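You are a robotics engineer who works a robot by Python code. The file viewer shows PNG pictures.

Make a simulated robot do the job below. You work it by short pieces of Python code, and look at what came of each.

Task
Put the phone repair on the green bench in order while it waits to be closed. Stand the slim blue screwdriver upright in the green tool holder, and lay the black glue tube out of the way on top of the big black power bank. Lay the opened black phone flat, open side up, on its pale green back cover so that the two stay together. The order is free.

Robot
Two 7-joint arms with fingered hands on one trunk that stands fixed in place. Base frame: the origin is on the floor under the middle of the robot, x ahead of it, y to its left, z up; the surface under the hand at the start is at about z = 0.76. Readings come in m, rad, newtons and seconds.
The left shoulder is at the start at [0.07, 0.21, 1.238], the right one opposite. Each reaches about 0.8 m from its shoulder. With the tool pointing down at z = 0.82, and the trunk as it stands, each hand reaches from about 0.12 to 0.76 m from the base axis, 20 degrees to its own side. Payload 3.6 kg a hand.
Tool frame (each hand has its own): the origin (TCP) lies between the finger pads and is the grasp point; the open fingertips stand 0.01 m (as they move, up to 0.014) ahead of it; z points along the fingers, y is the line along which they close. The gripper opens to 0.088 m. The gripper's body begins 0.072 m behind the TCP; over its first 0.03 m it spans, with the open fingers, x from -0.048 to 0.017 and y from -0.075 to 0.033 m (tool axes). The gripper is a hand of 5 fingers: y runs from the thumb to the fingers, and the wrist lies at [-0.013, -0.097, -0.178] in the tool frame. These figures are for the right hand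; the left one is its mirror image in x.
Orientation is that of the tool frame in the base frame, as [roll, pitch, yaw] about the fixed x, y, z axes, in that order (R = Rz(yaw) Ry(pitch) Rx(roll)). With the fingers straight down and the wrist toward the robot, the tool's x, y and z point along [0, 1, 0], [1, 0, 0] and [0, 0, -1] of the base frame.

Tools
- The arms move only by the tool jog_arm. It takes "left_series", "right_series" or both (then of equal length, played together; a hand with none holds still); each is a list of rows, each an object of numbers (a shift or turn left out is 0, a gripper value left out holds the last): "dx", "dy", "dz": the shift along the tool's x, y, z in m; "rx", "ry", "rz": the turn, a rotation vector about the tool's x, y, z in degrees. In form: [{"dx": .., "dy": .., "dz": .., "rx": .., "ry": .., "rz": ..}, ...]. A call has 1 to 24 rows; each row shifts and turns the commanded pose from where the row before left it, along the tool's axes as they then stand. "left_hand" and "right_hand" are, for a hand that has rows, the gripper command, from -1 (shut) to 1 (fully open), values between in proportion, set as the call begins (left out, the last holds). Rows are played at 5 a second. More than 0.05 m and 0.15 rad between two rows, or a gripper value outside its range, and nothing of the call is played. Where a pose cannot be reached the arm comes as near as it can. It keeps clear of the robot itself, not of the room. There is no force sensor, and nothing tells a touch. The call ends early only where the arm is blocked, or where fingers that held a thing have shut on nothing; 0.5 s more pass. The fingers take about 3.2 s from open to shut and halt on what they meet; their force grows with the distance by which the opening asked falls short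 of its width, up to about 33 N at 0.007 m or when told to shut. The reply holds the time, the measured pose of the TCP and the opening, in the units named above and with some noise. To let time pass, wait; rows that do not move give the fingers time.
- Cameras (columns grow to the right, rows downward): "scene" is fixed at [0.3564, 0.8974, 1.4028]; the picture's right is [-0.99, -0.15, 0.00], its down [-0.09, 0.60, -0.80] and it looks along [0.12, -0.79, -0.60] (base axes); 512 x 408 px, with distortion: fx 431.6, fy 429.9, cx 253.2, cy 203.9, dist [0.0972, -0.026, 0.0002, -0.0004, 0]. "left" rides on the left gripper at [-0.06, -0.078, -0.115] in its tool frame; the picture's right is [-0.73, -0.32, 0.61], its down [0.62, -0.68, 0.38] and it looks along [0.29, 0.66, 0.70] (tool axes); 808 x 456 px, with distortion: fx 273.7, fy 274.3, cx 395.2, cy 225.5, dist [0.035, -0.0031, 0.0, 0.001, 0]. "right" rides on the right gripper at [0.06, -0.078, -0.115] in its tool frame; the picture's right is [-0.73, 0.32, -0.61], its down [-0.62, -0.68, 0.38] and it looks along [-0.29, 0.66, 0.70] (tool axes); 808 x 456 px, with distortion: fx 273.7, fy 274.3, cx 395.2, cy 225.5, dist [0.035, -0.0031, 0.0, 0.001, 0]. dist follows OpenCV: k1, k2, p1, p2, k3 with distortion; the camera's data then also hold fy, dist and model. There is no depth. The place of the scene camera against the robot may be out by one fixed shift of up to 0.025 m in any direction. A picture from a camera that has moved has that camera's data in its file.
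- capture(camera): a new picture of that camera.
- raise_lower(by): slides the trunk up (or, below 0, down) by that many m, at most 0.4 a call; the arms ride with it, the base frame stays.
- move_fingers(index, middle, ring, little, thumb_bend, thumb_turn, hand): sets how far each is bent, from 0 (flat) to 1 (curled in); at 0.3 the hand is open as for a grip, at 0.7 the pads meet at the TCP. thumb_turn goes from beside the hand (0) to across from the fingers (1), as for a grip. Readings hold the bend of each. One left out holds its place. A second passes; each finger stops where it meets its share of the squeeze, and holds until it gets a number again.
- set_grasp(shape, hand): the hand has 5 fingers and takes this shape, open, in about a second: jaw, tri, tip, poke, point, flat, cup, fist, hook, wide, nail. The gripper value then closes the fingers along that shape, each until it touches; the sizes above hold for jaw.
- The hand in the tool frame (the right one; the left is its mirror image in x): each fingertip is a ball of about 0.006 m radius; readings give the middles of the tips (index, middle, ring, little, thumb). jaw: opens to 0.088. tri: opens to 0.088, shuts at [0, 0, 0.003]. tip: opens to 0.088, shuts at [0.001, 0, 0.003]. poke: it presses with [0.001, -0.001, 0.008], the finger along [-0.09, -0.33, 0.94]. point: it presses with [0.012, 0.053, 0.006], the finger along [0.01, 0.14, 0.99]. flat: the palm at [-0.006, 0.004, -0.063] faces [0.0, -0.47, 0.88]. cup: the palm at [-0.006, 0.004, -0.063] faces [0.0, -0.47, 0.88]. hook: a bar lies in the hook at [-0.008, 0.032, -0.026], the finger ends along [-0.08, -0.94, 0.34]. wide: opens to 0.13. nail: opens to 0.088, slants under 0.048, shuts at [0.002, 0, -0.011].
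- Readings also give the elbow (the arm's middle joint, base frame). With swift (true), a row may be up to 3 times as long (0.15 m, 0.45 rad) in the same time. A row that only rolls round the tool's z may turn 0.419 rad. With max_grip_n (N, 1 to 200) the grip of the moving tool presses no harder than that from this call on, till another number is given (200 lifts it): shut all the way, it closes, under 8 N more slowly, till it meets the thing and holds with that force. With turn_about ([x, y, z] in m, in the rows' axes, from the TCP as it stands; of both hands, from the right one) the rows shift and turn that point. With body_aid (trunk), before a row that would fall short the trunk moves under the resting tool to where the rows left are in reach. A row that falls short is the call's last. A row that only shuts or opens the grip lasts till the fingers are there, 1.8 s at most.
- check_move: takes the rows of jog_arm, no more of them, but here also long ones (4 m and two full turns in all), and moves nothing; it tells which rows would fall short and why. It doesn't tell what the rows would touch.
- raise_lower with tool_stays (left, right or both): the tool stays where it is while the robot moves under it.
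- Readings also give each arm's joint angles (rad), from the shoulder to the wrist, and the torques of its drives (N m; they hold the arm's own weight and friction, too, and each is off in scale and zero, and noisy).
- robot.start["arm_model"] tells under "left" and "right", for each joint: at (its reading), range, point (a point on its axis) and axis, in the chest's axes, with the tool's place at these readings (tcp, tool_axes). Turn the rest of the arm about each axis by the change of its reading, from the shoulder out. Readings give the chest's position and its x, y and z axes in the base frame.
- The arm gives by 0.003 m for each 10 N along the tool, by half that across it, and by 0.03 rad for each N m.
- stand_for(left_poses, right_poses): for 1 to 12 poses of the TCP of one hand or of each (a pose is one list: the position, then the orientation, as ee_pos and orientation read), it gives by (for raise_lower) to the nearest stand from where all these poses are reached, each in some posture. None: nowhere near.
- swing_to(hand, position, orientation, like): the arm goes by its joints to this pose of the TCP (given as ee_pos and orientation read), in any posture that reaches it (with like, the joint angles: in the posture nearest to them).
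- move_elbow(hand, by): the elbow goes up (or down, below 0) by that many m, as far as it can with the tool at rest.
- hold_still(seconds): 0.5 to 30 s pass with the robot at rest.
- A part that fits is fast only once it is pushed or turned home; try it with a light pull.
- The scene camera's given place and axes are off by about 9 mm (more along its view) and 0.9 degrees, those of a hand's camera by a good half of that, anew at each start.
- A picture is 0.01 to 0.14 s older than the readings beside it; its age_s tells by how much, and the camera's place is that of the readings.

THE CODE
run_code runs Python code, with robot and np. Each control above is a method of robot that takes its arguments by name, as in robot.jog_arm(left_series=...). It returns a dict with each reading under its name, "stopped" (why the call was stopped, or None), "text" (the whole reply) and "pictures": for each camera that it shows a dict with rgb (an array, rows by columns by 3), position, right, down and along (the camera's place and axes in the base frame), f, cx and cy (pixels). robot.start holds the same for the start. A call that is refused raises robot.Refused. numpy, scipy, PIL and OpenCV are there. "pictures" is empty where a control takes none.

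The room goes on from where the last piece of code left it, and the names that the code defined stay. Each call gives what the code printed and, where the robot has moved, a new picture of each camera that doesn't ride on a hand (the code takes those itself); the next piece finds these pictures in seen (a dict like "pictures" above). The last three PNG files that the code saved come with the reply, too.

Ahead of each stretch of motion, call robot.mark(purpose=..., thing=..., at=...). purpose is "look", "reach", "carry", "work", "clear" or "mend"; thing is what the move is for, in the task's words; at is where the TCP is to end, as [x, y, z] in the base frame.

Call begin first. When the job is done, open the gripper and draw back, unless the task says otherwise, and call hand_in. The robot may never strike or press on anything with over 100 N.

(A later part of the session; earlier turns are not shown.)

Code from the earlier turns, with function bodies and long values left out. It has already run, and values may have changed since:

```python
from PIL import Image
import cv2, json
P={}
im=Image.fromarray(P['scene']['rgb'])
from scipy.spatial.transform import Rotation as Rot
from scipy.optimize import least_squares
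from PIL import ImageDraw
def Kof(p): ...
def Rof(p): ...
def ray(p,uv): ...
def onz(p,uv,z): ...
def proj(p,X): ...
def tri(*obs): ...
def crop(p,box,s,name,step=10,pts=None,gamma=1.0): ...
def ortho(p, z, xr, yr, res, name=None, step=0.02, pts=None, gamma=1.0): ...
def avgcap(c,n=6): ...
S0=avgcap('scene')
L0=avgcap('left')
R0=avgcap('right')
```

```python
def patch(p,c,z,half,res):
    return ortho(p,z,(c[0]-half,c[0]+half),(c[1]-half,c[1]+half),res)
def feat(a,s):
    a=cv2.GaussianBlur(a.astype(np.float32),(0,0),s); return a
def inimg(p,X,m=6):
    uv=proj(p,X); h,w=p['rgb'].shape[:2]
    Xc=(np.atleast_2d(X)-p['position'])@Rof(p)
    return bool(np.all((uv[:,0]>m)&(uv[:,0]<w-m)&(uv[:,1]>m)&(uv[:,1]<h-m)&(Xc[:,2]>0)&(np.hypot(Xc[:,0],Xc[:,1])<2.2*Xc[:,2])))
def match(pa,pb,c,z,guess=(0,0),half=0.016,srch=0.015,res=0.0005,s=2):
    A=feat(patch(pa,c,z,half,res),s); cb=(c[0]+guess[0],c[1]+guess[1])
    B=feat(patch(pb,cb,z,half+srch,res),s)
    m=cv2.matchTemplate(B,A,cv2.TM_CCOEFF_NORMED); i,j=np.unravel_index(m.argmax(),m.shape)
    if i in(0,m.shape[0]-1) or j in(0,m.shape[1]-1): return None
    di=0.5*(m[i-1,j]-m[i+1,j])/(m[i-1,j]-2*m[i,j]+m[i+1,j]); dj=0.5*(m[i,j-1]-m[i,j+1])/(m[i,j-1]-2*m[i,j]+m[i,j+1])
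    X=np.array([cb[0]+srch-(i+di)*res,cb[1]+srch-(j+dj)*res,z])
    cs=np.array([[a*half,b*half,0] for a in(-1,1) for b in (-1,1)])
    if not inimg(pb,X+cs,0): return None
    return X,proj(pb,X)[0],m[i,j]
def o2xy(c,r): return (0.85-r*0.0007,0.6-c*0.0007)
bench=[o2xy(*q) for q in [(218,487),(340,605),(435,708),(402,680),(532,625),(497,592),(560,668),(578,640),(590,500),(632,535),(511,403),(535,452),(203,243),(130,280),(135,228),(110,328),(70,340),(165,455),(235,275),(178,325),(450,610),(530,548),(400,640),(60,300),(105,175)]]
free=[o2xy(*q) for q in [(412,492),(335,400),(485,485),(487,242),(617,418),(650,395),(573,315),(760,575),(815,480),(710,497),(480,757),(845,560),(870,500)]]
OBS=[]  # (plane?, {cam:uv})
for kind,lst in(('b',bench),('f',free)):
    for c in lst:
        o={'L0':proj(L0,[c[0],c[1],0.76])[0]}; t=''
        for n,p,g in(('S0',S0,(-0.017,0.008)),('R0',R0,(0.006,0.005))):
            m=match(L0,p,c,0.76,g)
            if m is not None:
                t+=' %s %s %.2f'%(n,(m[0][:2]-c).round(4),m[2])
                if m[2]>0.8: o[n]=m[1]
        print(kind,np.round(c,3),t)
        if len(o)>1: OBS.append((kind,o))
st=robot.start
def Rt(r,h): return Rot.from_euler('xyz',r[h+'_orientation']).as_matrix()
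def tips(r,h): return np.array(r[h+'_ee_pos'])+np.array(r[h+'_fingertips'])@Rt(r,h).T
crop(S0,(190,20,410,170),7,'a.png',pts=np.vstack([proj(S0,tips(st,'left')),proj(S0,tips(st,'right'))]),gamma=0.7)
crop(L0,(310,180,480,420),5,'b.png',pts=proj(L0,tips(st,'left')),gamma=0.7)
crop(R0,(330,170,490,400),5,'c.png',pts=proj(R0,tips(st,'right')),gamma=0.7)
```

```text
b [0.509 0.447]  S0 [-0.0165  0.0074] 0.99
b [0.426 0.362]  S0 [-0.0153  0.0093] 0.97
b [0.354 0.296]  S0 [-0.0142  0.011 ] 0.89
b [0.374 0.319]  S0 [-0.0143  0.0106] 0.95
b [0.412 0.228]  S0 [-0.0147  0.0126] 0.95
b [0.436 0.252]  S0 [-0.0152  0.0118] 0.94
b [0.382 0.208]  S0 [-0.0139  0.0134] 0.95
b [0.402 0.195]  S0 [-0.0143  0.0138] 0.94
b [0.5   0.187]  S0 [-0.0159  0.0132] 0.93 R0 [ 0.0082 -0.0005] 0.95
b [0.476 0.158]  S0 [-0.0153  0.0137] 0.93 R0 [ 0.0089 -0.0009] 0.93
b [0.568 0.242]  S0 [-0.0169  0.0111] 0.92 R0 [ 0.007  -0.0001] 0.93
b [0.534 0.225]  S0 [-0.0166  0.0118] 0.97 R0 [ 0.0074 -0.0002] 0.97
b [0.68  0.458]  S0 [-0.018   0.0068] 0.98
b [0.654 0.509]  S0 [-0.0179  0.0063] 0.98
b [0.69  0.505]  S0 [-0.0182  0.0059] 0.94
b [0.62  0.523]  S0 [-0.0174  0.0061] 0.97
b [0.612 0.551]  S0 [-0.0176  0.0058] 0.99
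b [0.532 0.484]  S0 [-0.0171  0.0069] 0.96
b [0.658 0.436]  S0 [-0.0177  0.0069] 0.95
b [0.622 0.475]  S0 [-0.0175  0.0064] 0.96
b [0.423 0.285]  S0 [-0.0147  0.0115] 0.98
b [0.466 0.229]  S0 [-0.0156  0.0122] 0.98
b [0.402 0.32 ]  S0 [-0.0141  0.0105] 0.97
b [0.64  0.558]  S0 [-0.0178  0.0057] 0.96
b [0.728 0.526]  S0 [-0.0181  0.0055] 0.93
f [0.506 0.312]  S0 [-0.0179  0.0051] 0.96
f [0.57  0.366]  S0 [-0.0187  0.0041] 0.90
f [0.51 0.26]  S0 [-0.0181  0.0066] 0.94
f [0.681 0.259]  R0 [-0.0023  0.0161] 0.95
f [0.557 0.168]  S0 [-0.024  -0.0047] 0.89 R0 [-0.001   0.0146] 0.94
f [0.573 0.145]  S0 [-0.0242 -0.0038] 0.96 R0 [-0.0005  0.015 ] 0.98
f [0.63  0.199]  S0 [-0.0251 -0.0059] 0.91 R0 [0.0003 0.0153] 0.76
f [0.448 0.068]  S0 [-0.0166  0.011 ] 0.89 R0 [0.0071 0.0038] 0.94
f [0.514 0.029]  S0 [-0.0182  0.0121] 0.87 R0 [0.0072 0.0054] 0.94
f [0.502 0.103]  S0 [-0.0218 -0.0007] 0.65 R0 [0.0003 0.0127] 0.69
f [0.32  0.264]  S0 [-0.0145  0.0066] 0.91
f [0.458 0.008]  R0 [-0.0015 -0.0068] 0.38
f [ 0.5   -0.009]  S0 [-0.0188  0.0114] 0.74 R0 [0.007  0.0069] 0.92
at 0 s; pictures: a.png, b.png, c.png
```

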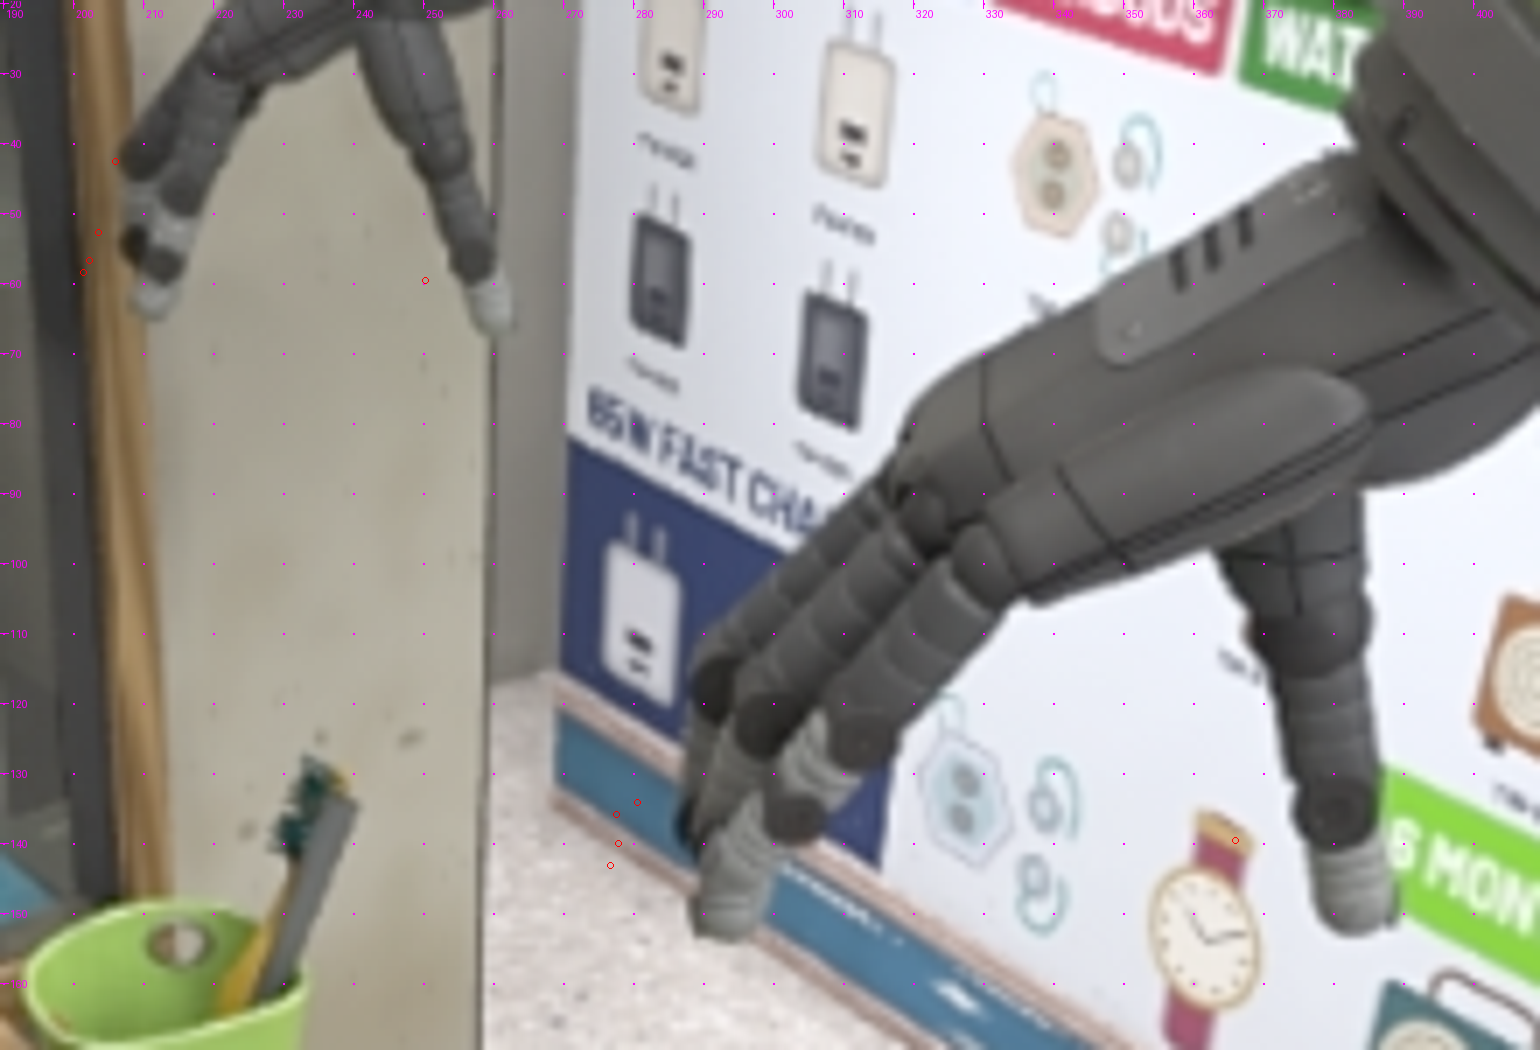

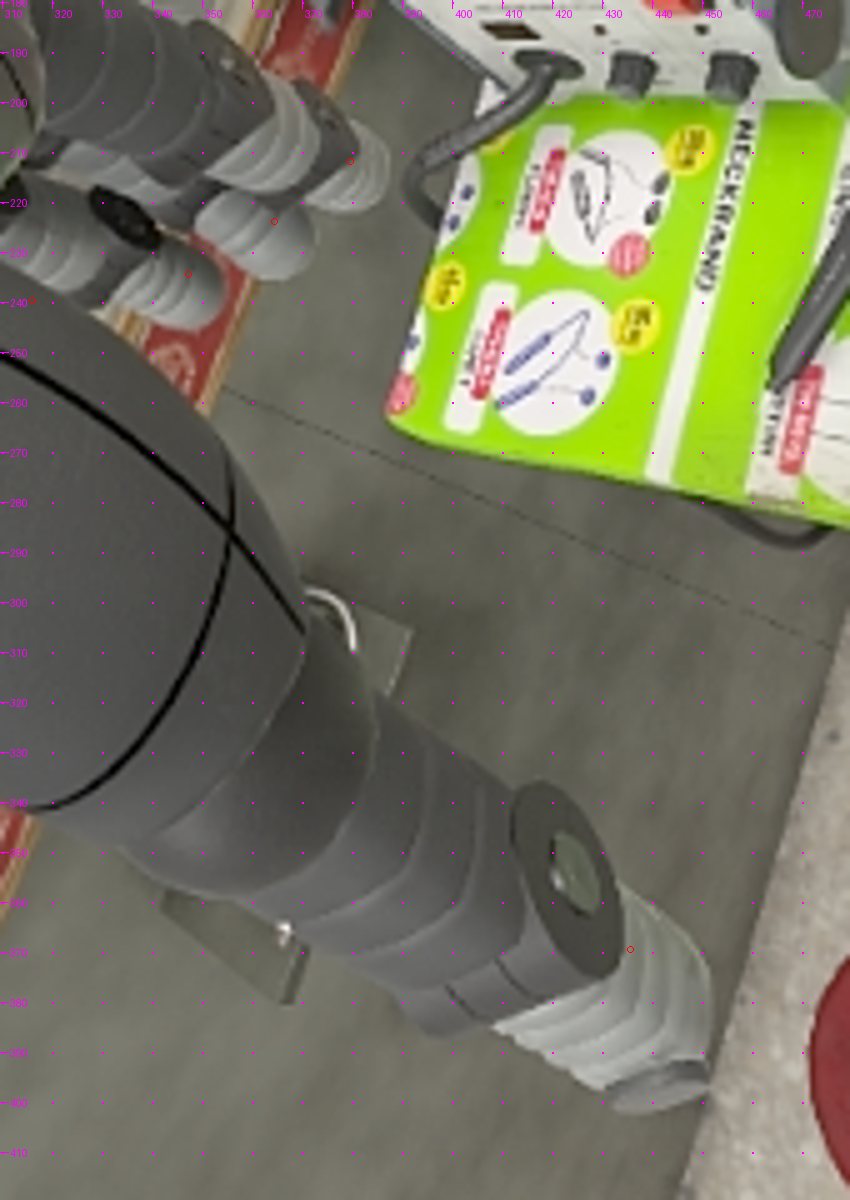

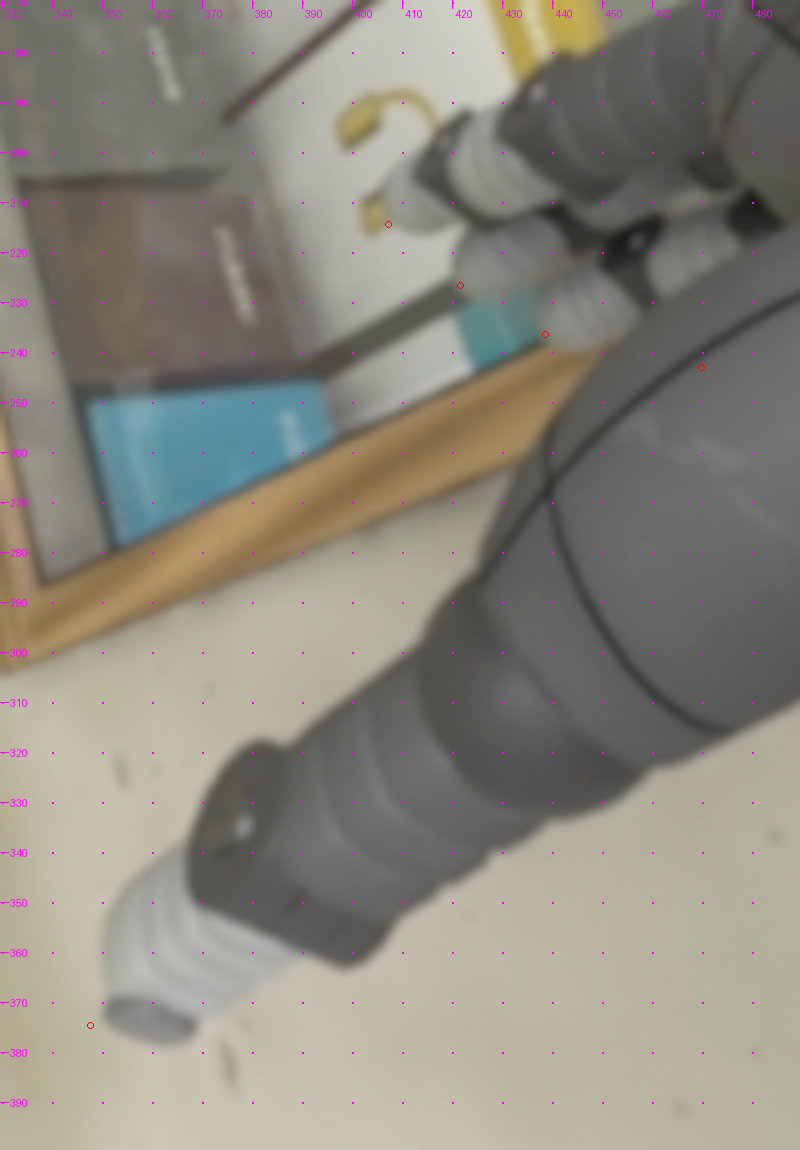

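```python
def snap(c,n=6):
    rs=[robot.capture(camera=c) for i in range(n)]
    ps=[r['pictures'][c] for r in rs]
    p=dict(ps[-1]); p['rgb']=np.mean([q['rgb'].astype(float) for q in ps],0).round().astype(np.uint8)
    for k in ['position','right','down','along']: p[k]=np.mean([q[k] for q in ps],0)
    p['cam']=c; p['rs']=[{k:v for k,v in r.items() if k!='pictures'} for r in rs]
    p['poss']=np.array([q['position'] for q in ps])
    return p
t=snap('left',12)
print(t['rs'][0].keys())
print(t['poss'].std(0))
if 'left_ee_pos' in t['rs'][0]:
    for k in ['left_ee_pos','left_orientation','left_fingertips','right_ee_pos','right_fingertips','left_joint angles','left_joint torques']:
        a=np.array([r[k] for r in t['rs']]); print(k,a.mean(0),a.std(0))
print(t['position'],L0['position'],R0['position'])
print(t['rs'][0]['text'])
```

```text
dict_keys(['stopped', 'text', 'taken'])
[0. 0. 0.]
[0.267  0.3828 1.2754] [0.267  0.3828 1.2754] [0.4685 0.0917 1.2244]
taken
at 0 s; pictures: none, as the robot has not moved
```

```python
MOUNT={'left':(np.array([-0.06,-0.078,-0.115]),None),'right':(np.array([0.06,-0.078,-0.115]),None)}
Rm=(Rt(st,'left').T@Rof(L0)); Rm2=(Rt(st,'right').T@Rof(R0)); print(Rm.T,Rm2.T)
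Mx=np.diag([-1,1,1.]); Ra=0.5*(Rm+Mx@Rm2@Mx); u,s_,vt=np.linalg.svd(Ra); Ra=u@vt
MOUNT={'left':(MOUNT['left'][0],Ra),'right':(MOUNT['right'][0],Mx@Ra@Mx)}
S0['cam']='scene';L0['cam']='left';R0['cam']='right'
PIC={'S0':S0,'L0':L0,'R0':R0}
def mkcam(p,pos,R):
    q=dict(p);q['position']=pos;q['right'],q['down'],q['along']=R.T;return q
def corr(p,cal,extra=None):
    d=cal[p['cam']]; R=Rof(p); pos=p['position']+R@d[:3]; R=R@Rot.from_rotvec(d[3:]).as_matrix()
    if extra is not None: pos=pos+extra[:3]; R=Rot.from_rotvec(extra[3:]).as_matrix()@R
    return mkcam(p,pos,R)
def toolcam(h,cal):
    p=mkcam(L0 if h=='left' else R0,*MOUNT[h]); return corr(p,cal)
JT=np.array([[0.0047,0.0487,0.0025],[-0.0093,0.0502,0.0033],[-0.023,0.0502,0],[0.0004,-0.0502,0.0008]])
FT={'left':(JT@Mx,np.array([[378.5,213],[363.5,226.5],[345.7,236.6],[438,384]])),'right':(JT,np.array([[414.5,207.5],[429,220.5],[446.3,230.7],[363,362]]))}
SCN=[(tips(st,'right')[4],(259.5,64)),(tips(st,'right')[0],(211.3,62)),(tips(st,'left')[4],(382.8,147.3)),(tips(st,'left')[2],(293.7,148.3))]
def bundle(verbose=True):
    global CAL,ZB,C,PTS,EX
    names=[n for n in PIC if PIC[n]['cam']!='scene']
    def unpack(x):
        cal={'scene':x[0:6],'left':x[6:12],'right':x[12:18]}; ex={n:x[19+6*i:25+6*i] for i,n in enumerate(names)}
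        return cal,x[18],ex,{n:corr(PIC[n],cal,ex.get(n)) for n in PIC}
    dirs=[{n:Rof(PIC[n]).T@ray(PIC[n],uv)[1] for n,uv in o.items()} for k,o in OBS]
    def res(x,out=False):
        cal,zb,ex,cs=unpack(x); r=[];pts=[];Rs={n:Rof(c) for n,c in cs.items()}
        for (k,o),ds in zip(OBS,dirs):
            A=np.zeros((3,3));b=np.zeros(3);L=[]
            for n,d in ds.items():
                d=Rs[n]@d; og=cs[n]['position']; dist=max(0.1,(og[2]-0.76)/max(0.3,-d[2])); w=(cs[n]['f']/dist/0.35)
                M=(np.eye(3)-np.outer(d,d))*w; A+=M@M;b+=M@M@og;L.append((M,og))
            if k=='b': A[2,2]+=1e10;b[2]+=1e10*zb
            X=np.linalg.solve(A,b);pts.append(X)
            for M,og in L: r+=list(M@(X-og))
        n0=len(r)
        for h in FT: r+=list(((proj(toolcam(h,cal),FT[h][0])-FT[h][1])/np.array([[2],[2],[2],[3.]])).ravel())
        for X,uv in SCN: r+=list((proj(cs['S0'],X)[0]-uv)/1.2)
        n1=len(r)
        r+=list(x[0:3]/0.015)+list(x[3:6]/0.012)
        for a in(6,12): r+=list(x[a:a+3]/0.005)+list(x[a+3:a+6]/0.007)
        r.append((zb-0.76)/0.01)
        for n in names: r+=list(ex[n][:3]/0.001)+list(ex[n][3:]/0.002)
        if out: return np.array(r),n0,n1,pts
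        return np.array(r)
    x0=np.zeros(19+6*len(names));x0[18]=0.76
    s=least_squares(res,x0,x_scale=0.01); s=least_squares(res,s.x,loss='soft_l1',f_scale=1.5,x_scale=0.01)
    CAL,ZB,EX,C=unpack(s.x); r,n0,n1,PTS=res(s.x,True)
    sd=np.sqrt(np.diag(np.linalg.inv(s.jac.T@s.jac)))
    if verbose: print(CAL,'\nZB',ZB,sd[18],'rms',r[:n0].std(),np.abs(r[:n0]).max(),'\n',r[n0:n1].round(1),'\n',r[n1:].round(1),'\nsd',sd[:18])
bundle()
for (k,o),X in zip(OBS,PTS):
    if k=='f': print(X)
```

```text
[[-0.7277 -0.3217  0.6058]
 [ 0.6219 -0.682   0.3848]
 [ 0.2894  0.6568  0.6963]] [[-0.7263  0.3217 -0.6075]
 [-0.6237 -0.6799  0.3856]
 [-0.289   0.659   0.6944]]
{'scene': array([-0.0201, -0.0041,  0.0009,  0.0044,  0.0032, -0.0084]), 'left': array([ 0.0013,  0.0003,  0.0053, -0.0018, -0.0015, -0.0036]), 'right': array([-0.0032,  0.0039, -0.0028, -0.0045, -0.0017,  0.0075])} 
ZB 0.7592143612261938 0.003173226234839531 rms 0.11163727090754542 0.3388865381988024 
 [ 0.   0.6  0.1  0.   0.2  0.4 -0.4 -0.8  0.1  0.5  0.  -0.  -0.1  0.1
 -0.1 -0.2  0.5 -0.3 -0.1  0.2  0.1 -1.  -0.1  0.6] 
 [-1.3 -0.3  0.1  0.4  0.3 -0.7  0.3  0.1  1.1 -0.3 -0.2 -0.5 -0.6  0.8
 -0.6 -0.6 -0.2  1.1 -0.1 -0.2 -0.3  0.1 -0.1 -0.1  0.1 -0.1  0.1  0.2
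  0.2  0.  -0.2] 
sd [0.0026 0.0021 0.0042 0.0031 0.0035 0.0034 0.0009 0.0012 0.0017 0.0045
 0.0034 0.0037 0.0012 0.0012 0.0018 0.0055 0.0055 0.0046]
[0.5043 0.3141 0.7659]
[0.5676 0.3672 0.7652]
[0.5093 0.264  0.7657]
[0.6625 0.2674 0.7829]
[0.546  0.1804 0.783 ]
[0.5615 0.1588 0.783 ]
[0.6145 0.2101 0.783 ]
[0.4482 0.0754 0.7668]
[0.5132 0.0387 0.7671]
[0.3226 0.2669 0.7669]
[0.4986 0.0031 0.7702]
at 0 s; pictures: none, as the robot has not moved
```

```python
ortho(C['L0'],0.7655,(0.38,0.66),(0.2,0.54),0.00028,'a.png',0.02,gamma=0.8)
ortho(C['S0'],0.7655,(0.38,0.66),(0.2,0.54),0.00028,'b.png',0.02,gamma=0.8)
ortho(C['S0'],0.7665,(0.17,0.42),(0.08,0.36),0.00028,'c.png',0.02,gamma=1.2)
```

```text
at 0 s; pictures: a.png, b.png, c.png
```

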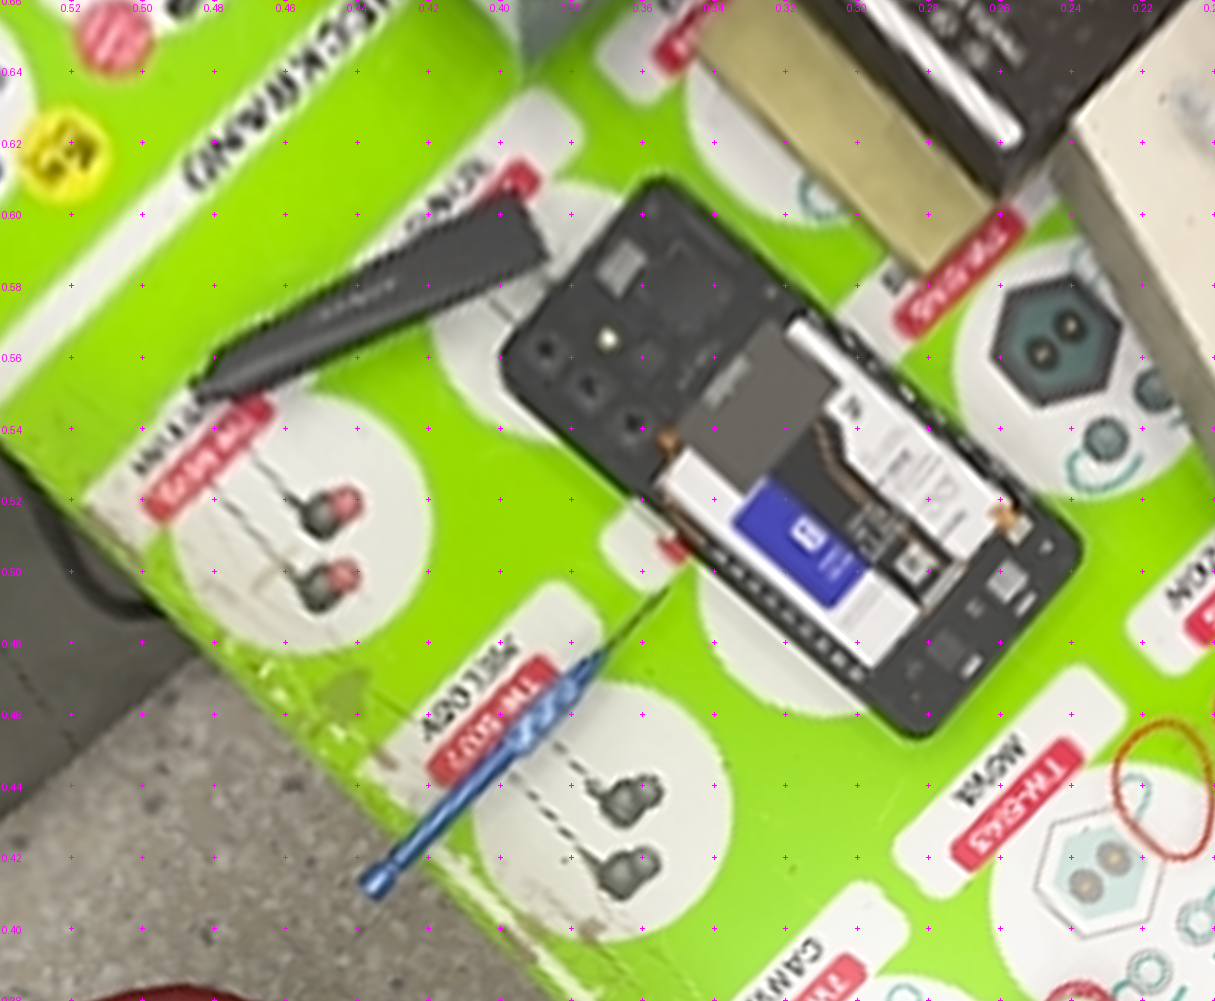

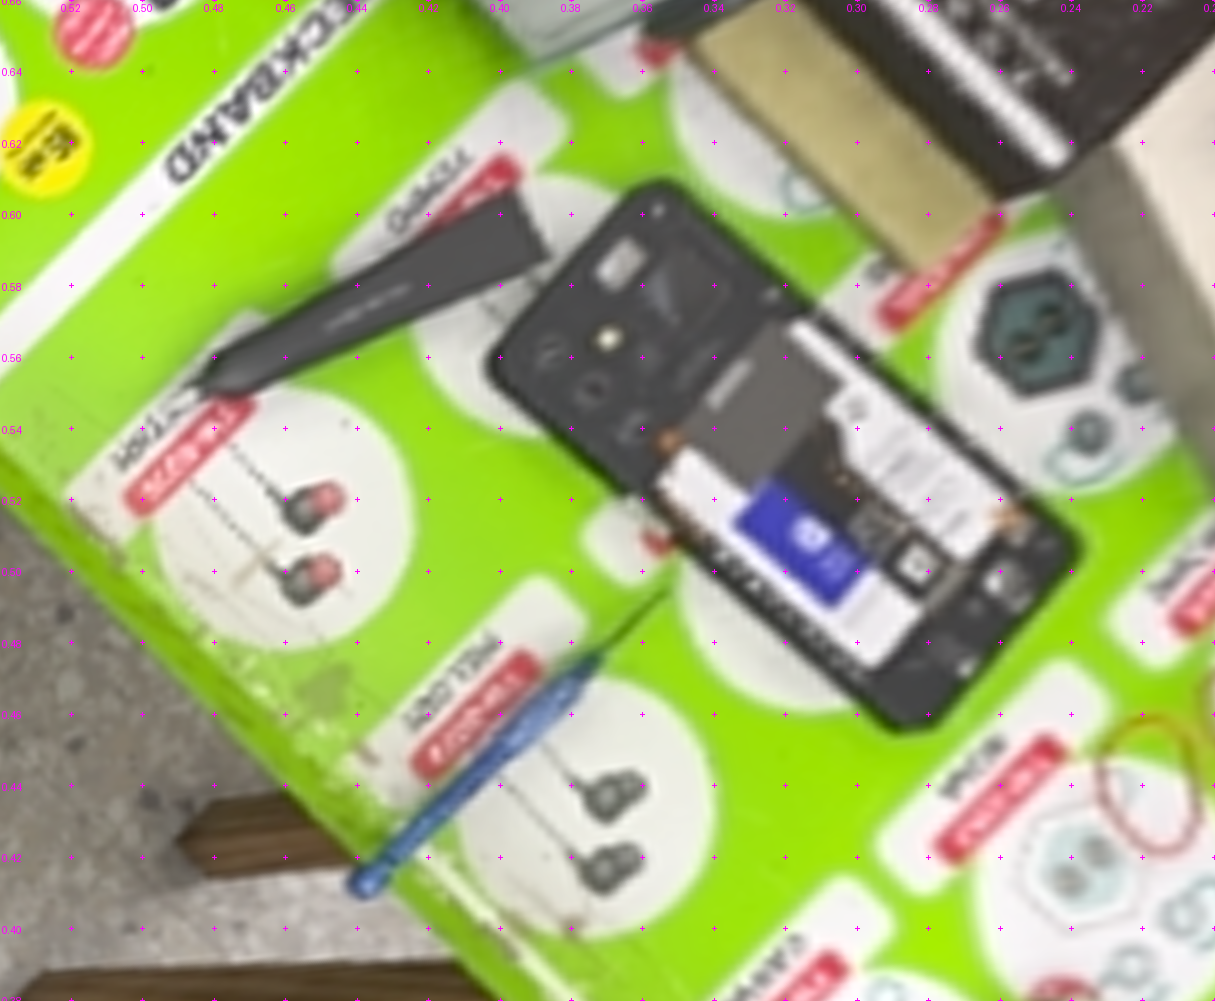

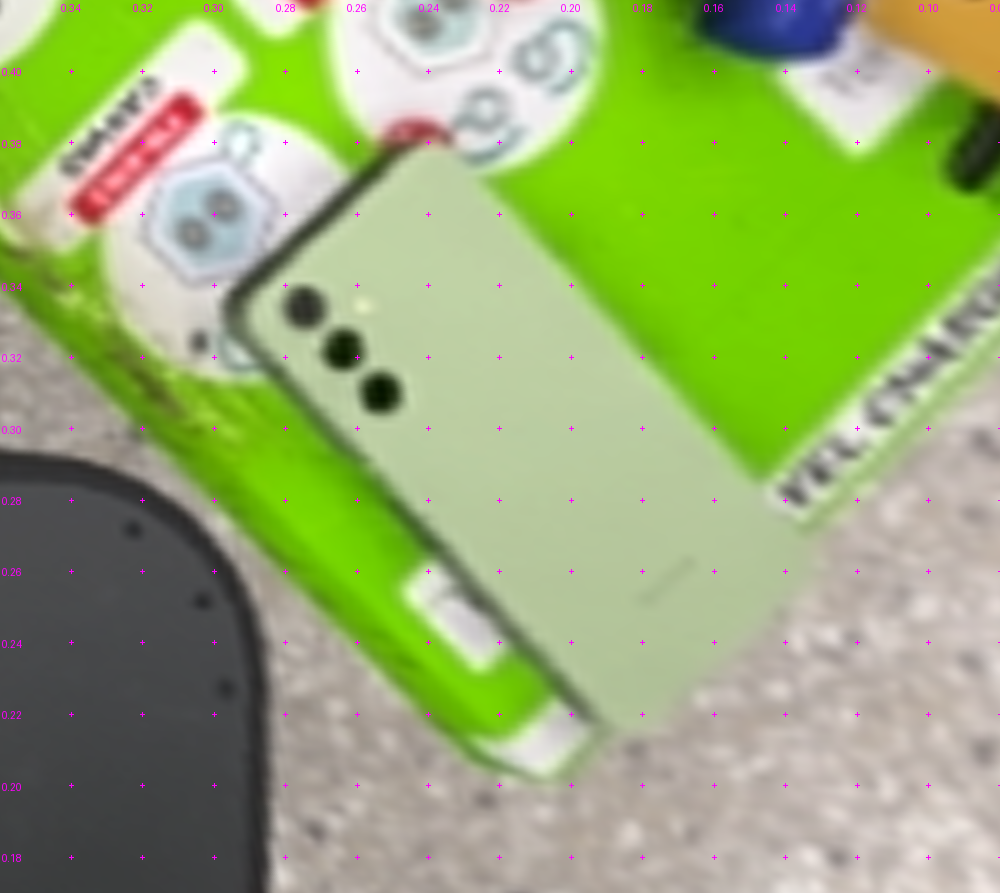

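```python
crop(S0,(30,170,160,290),9,'a.png',gamma=0.6)
crop(L0,(380,60,510,200),8,'b.png',gamma=0.6)
crop(R0,(0,0,300,140),5,'c.png',gamma=0.6)
```

```text
at 0 s; pictures: a.png, b.png, c.png
```

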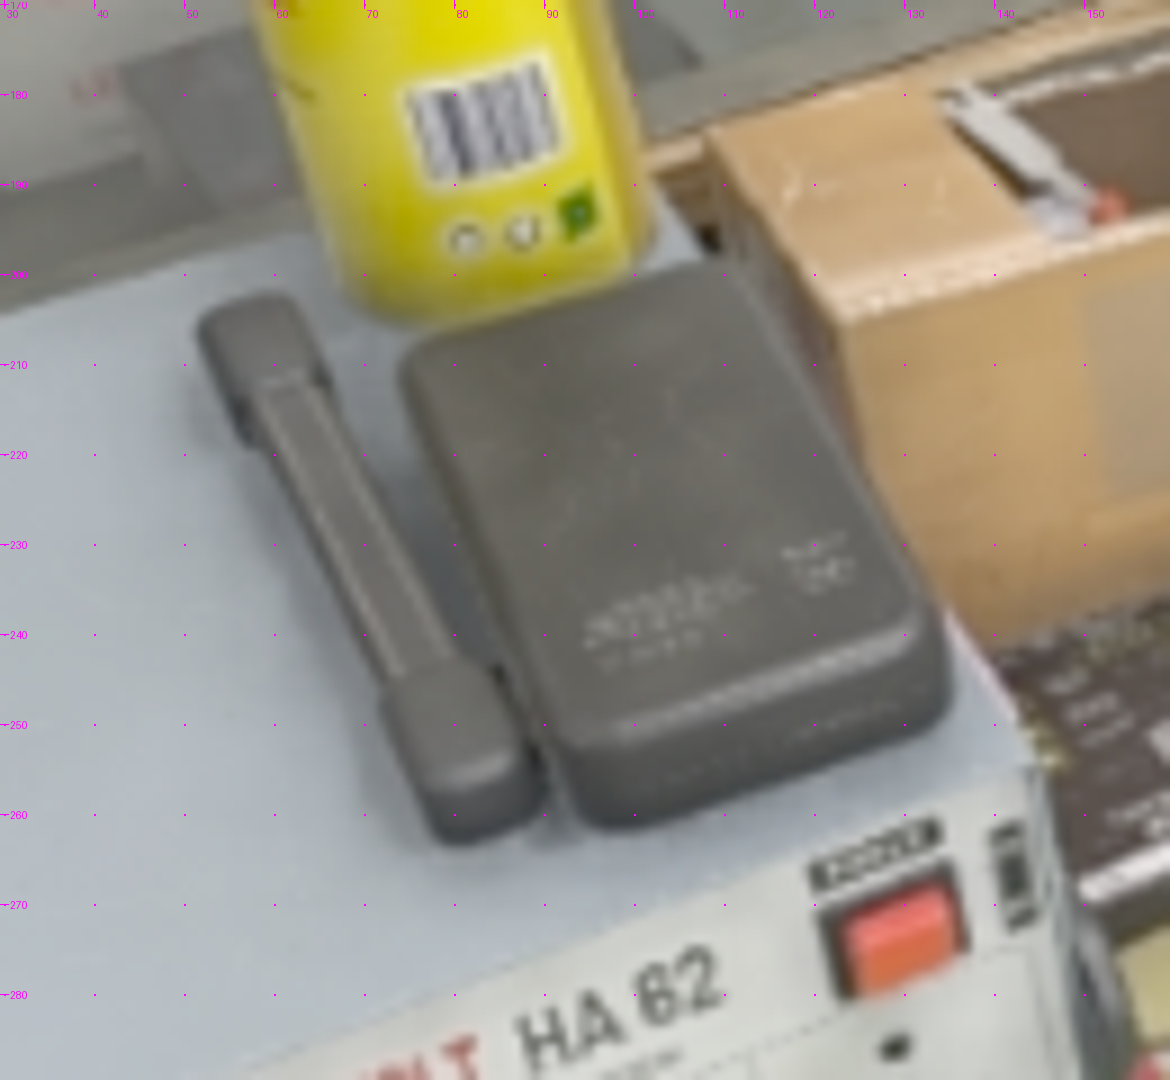

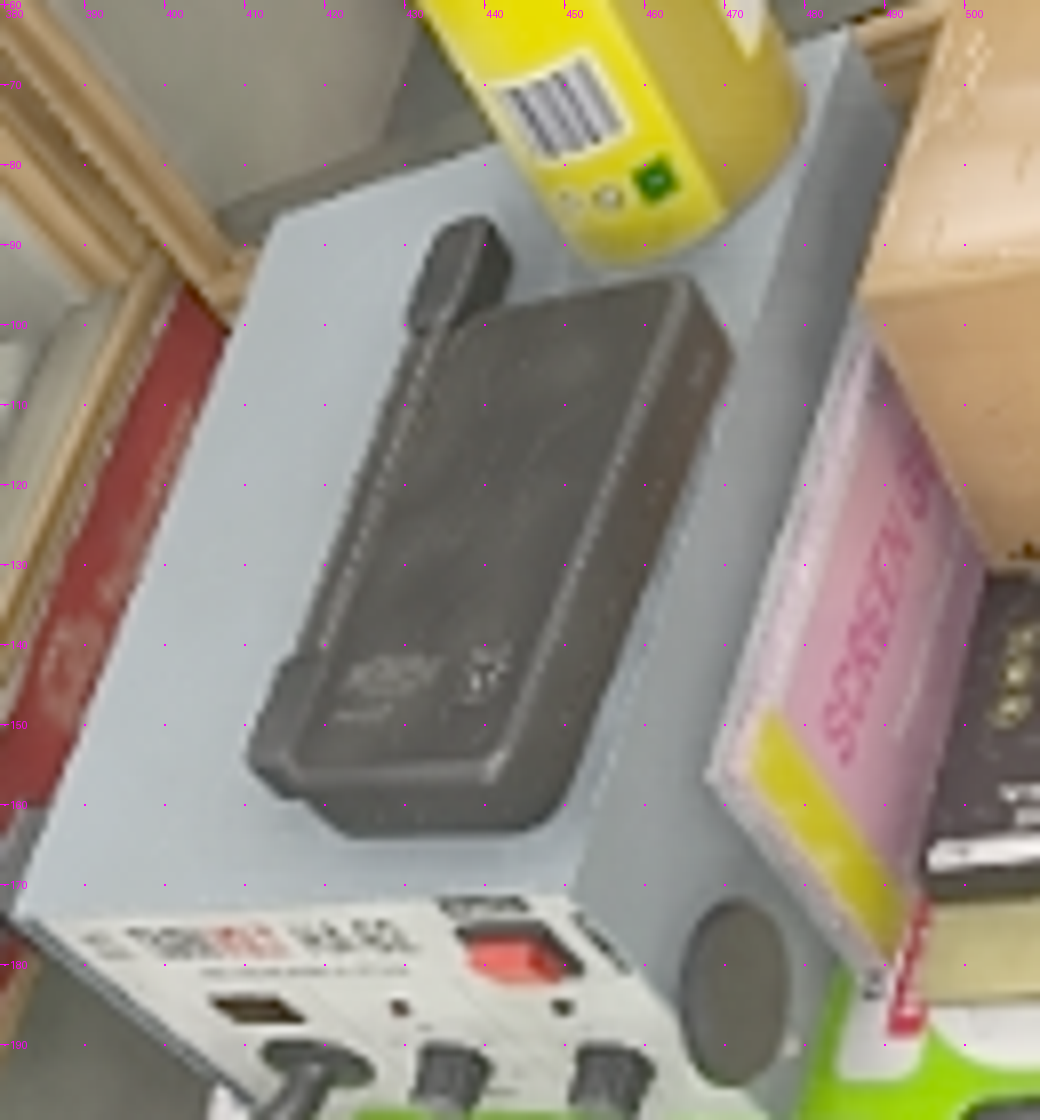

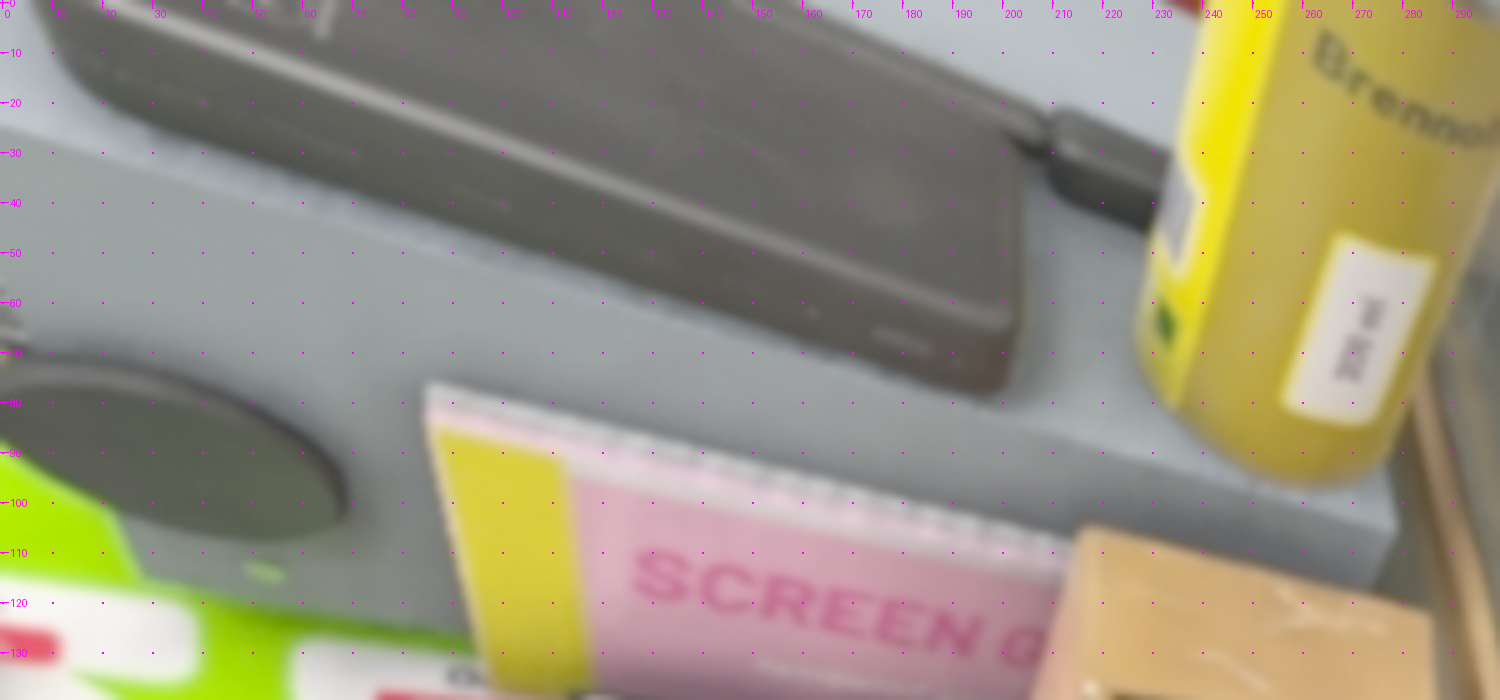

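```python
s,l,r_=C['S0'],C['L0'],C['R0']
print('pb text',tri((s,(103.5,237.5)),(l,(428.3,143.8))),tri((s,(120.5,232)),(l,(440,143))))
print('pb far right corner',tri((s,(110,199.5)),(l,(464,94.5)),(r_,(201,63))))
print('station top front right',tri((s,(144.5,254.5)),(l,(451,171))),'back right',tri((l,(485.3,63)),(r_,(278.5,105))))
print('can green',tri((s,(93.6,193)),(l,(461.3,82)),(r_,(232.3,64.5))))
print('can nozzle',tri((s,(61,112)),(l,(418,0))))
ortho(s,0.89,(0.6,0.88),(0.2,0.54),0.0004,'a.png',0.02,gamma=0.6)
ortho(l,0.89,(0.6,0.88),(0.2,0.54),0.0004,'b.png',0.02,gamma=0.6)
a=Image.new('RGB',(1700,1000))
crop(S0,(180,115,260,220),9,'t1.png');crop(L0,(600,0,730,110),7,'t2.png')
a.paste(Image.open('t1.png'),(0,0));a.paste(Image.open('t2.png'),(740,0));
import os;os.remove('t1.png');os.remove('t2.png');a.save('c.png')
```

```text
pb text (array([0.7036, 0.3937, 0.9238]), [0.0, 0.0]) (array([0.6814, 0.3767, 0.9243]), [0.0001, 0.0001])
pb far right corner (array([0.7419, 0.2862, 0.9207]), [0.0016, 0.0013, 0.0012])
station top front right (array([0.6375, 0.3936, 0.8943]), [0.0002, 0.0002]) back right (array([0.8039, 0.2113, 0.8952]), [0.0002, 0.0002])
can green (array([0.7787, 0.272 , 0.9201]), [0.0005, 0.0007, 0.0009])
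can nozzle (array([0.8037, 0.2622, 1.0766]), [0.0032, 0.0032])
at 0 s; pictures: a.png, b.png, c.png
```

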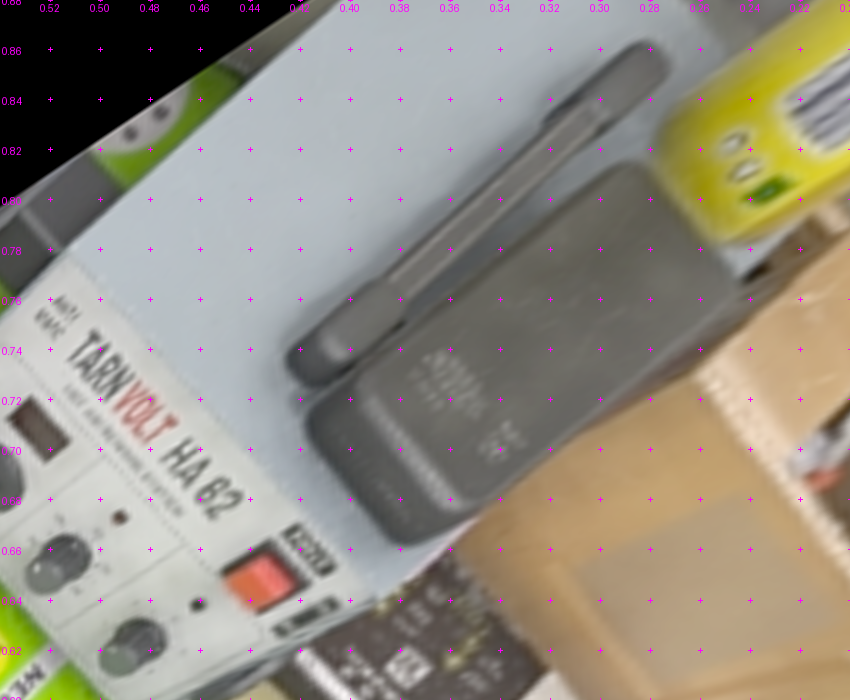

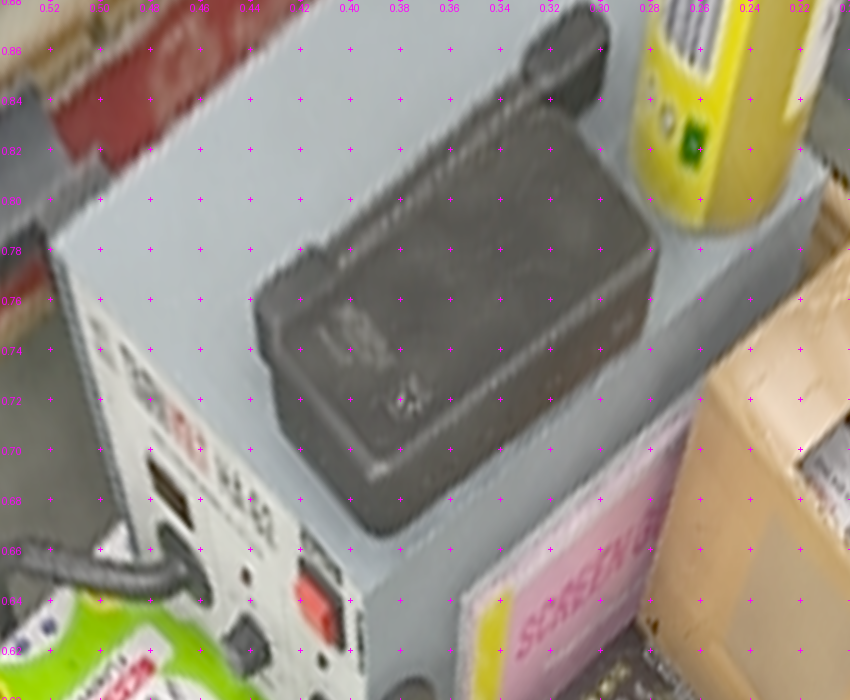

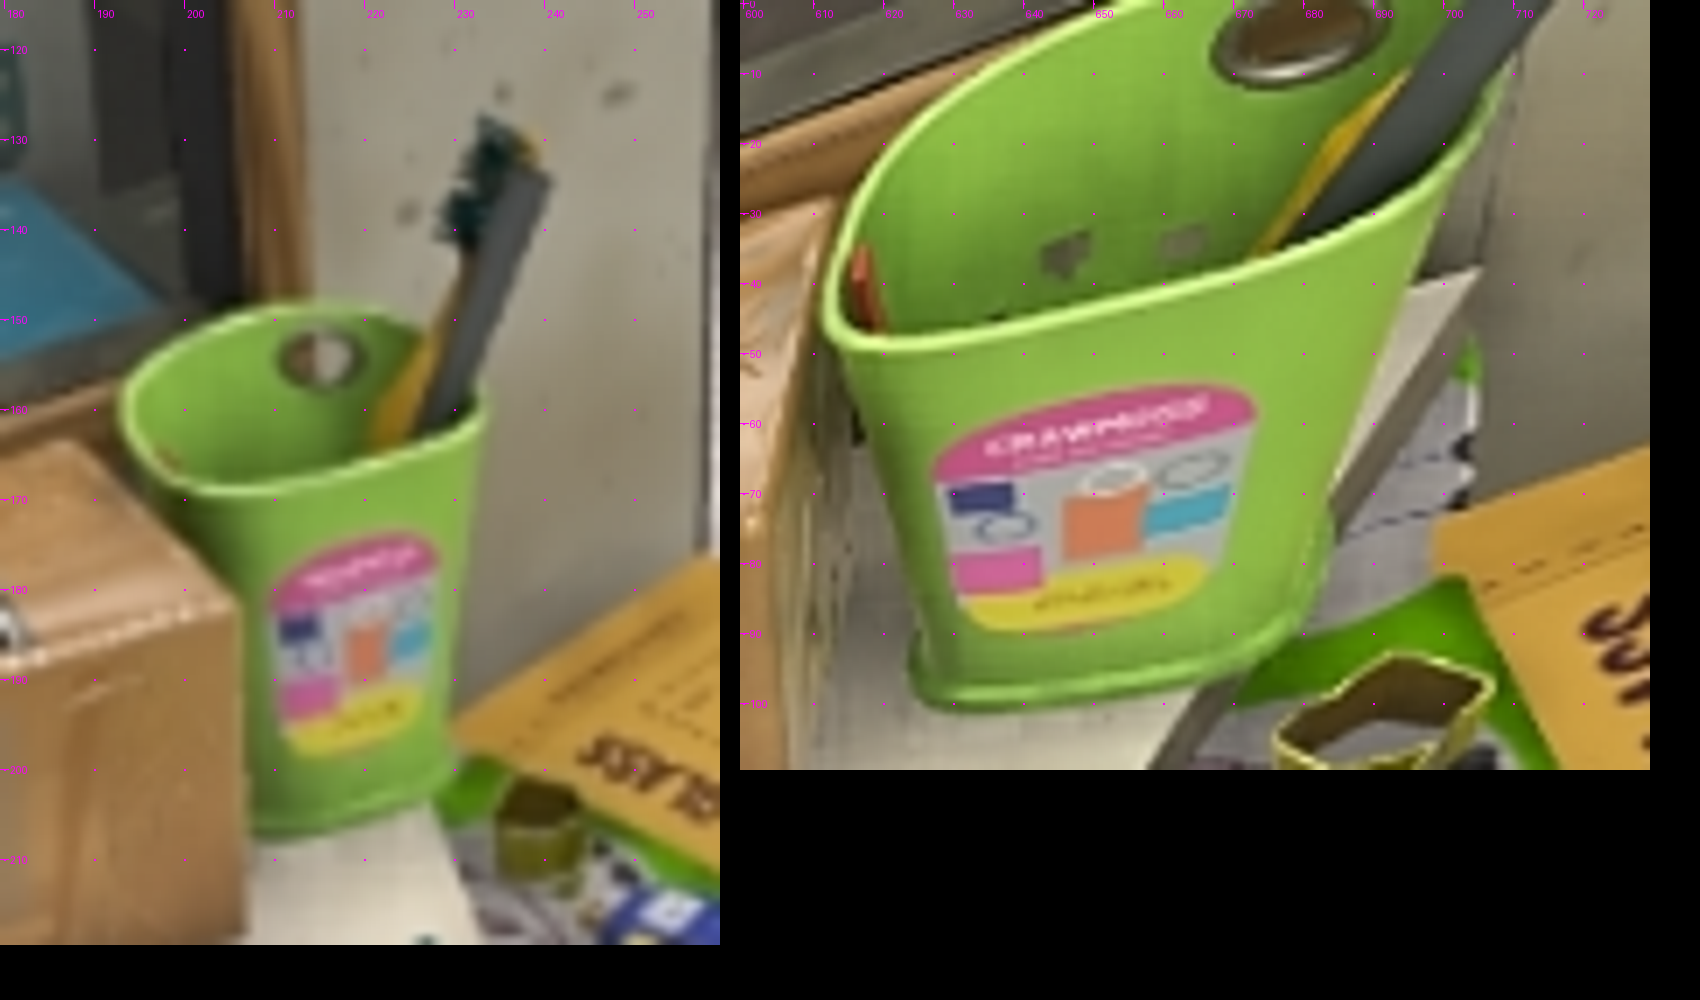

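```python
from scipy.interpolate import splprep,splev
def curve(pts,per):
    pts=np.array(pts,float)
    if per: pts=np.vstack([pts,pts[:1]])
    t,_=splprep(pts.T,s=0,per=per); return np.array(splev(np.linspace(0,1,600),t)).T
rimS=curve([(180+x/9-.5,115+y/9-.5) for x,y in [(128,410),(150,368),(220,325),(310,303),(400,322),(460,365),(485,402),(455,432),(370,462),(260,489),(190,483),(145,450)]],1)
rimL=curve([(600+(x-740)/7-.5,y/7-.5) for x,y in [(1140,2),(1040,38),(950,100),(880,180),(840,260),(832,310),(860,340),(930,345),(1050,325),(1200,285),(1350,232),(1440,175),(1490,110),(1510,60)]],0)
rimR=[(210+x/9-.5,210+y/9-.5) for x,y in [(520,205),(420,212),(350,262),(315,380),(312,520),(318,680),(355,800),(430,862),(510,880),(815,750),(848,640),(852,500),(832,360),(790,268),(720,218),(620,205)]]
RIM=[]
for uv in rimR:
    best=[]
    for z in np.arange(0.86,0.95,0.001):
        X=onz(r_,uv,z); a=np.linalg.norm(rimS-proj(s,X),axis=1).min(); q=proj(l,X)[0]; b=np.linalg.norm(rimL-q,axis=1).min() if q[1]>0 else 1
        best.append((a+b*0.5,z))
    e,z=min(best);RIM.append(onz(r_,uv,z));print(RIM[-1],round(e,2))
RIM=np.array(RIM)
print('hole',tri((s,(214.8,153.7)),(l,(680,4.5)),(r_,(297.3,280))))
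print('grey top',tri((s,(238,133.5)),(r_,(284.8,314.3))),'brush top',tri((s,(237,129)),(r_,(301,320))))
print('red top',tri((s,(197,164)),(l,(616.5,35))))
print('label orange',tri((s,(219.7,186.5)),(l,(651.5,74))))
print('foot',[onz(l,uv,0.783) for uv in [(624,95),(630,100),(650,99.5),(670,95),(680,89),(684.5,75)]])
print('box top corners',tri((s,(205.3,181.7)),(r_,(213,232))),tri((s,(186,163)),(r_,(293.5,231.5))),tri((s,(122.5,204.5)),(r_,(217,104.5))),tri((s,(107.3,184)),(r_,(285.5,122))))
print('lock',tri((s,(177.3,28)),(r_,(517.5,141))))
print('cab corner',onz(r_,(332,303),0.76))
ortho(s,0.924,(0.62,0.86),(0.22,0.48),0.0003,'a.png',0.02,gamma=0.6)
ortho(l,0.924,(0.62,0.86),(0.22,0.48),0.0003,'b.png',0.02,gamma=0.6)
ortho(r_,0.9,(0.5,0.74),(-0.04,0.2),0.0003,'c.png',0.02,pts=RIM,gamma=0.6)
```

```text
[0.6246 0.1033 0.896 ] 0.33
[0.6154 0.1118 0.897 ] 0.1
[0.6051 0.1139 0.896 ] 0.41
[0.5906 0.1075 0.895 ] 0.54
[0.5763 0.0969 0.895 ] 0.85
[0.5612 0.0845 0.895 ] 0.51
[0.5522 0.0727 0.895 ] 0.53
[0.5514 0.0613 0.892 ] 0.14
[0.5531 0.0529 0.896 ] 0.45
[0.5834 0.0317 0.902 ] 0.54
[0.5957 0.0368 0.907 ] 0.66
[0.6113 0.0468 0.908 ] 0.58
[0.6277 0.0594 0.905 ] 0.35
[0.639  0.0709 0.898 ] 0.68
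[0.6368 0.0826 0.902 ] 1.56
[0.6319 0.0936 0.898 ] 0.47
hole (array([0.5972, 0.041 , 0.8934]), [0.0007, 0.0011, 0.0005])
grey top (array([0.5411, 0.0422, 0.9522]), [0.0004, 0.0004]) brush top (array([0.5449, 0.027 , 0.9549]), [0.0017, 0.0017])
red top (array([0.6245, 0.0991, 0.8978]), [0.0003, 0.0003])
label orange (array([0.5767, 0.0911, 0.8365]), [0.0007, 0.0007])
foot [array([0.6138, 0.1   , 0.783 ]), array([0.5983, 0.1035, 0.783 ]), array([0.576 , 0.0916, 0.783 ]), array([0.5611, 0.0755, 0.783 ]), array([0.5594, 0.063 , 0.783 ]), array([0.5746, 0.0425, 0.783 ])]
box top corners (array([0.5945, 0.1459, 0.8846]), [0.0004, 0.0004]) (array([0.6546, 0.0798, 0.8847]), [0.0021, 0.0021]) (array([0.7358, 0.2548, 0.8864]), [0.0007, 0.0007]) (array([0.7955, 0.19  , 0.8852]), [0.0003, 0.0003])
lock (array([0.6705, 0.0044, 1.158 ]), [0.0, 0.0])
cab corner [ 0.6524 -0.0531  0.76  ]
at 0 s; pictures: a.png, b.png, c.png
```

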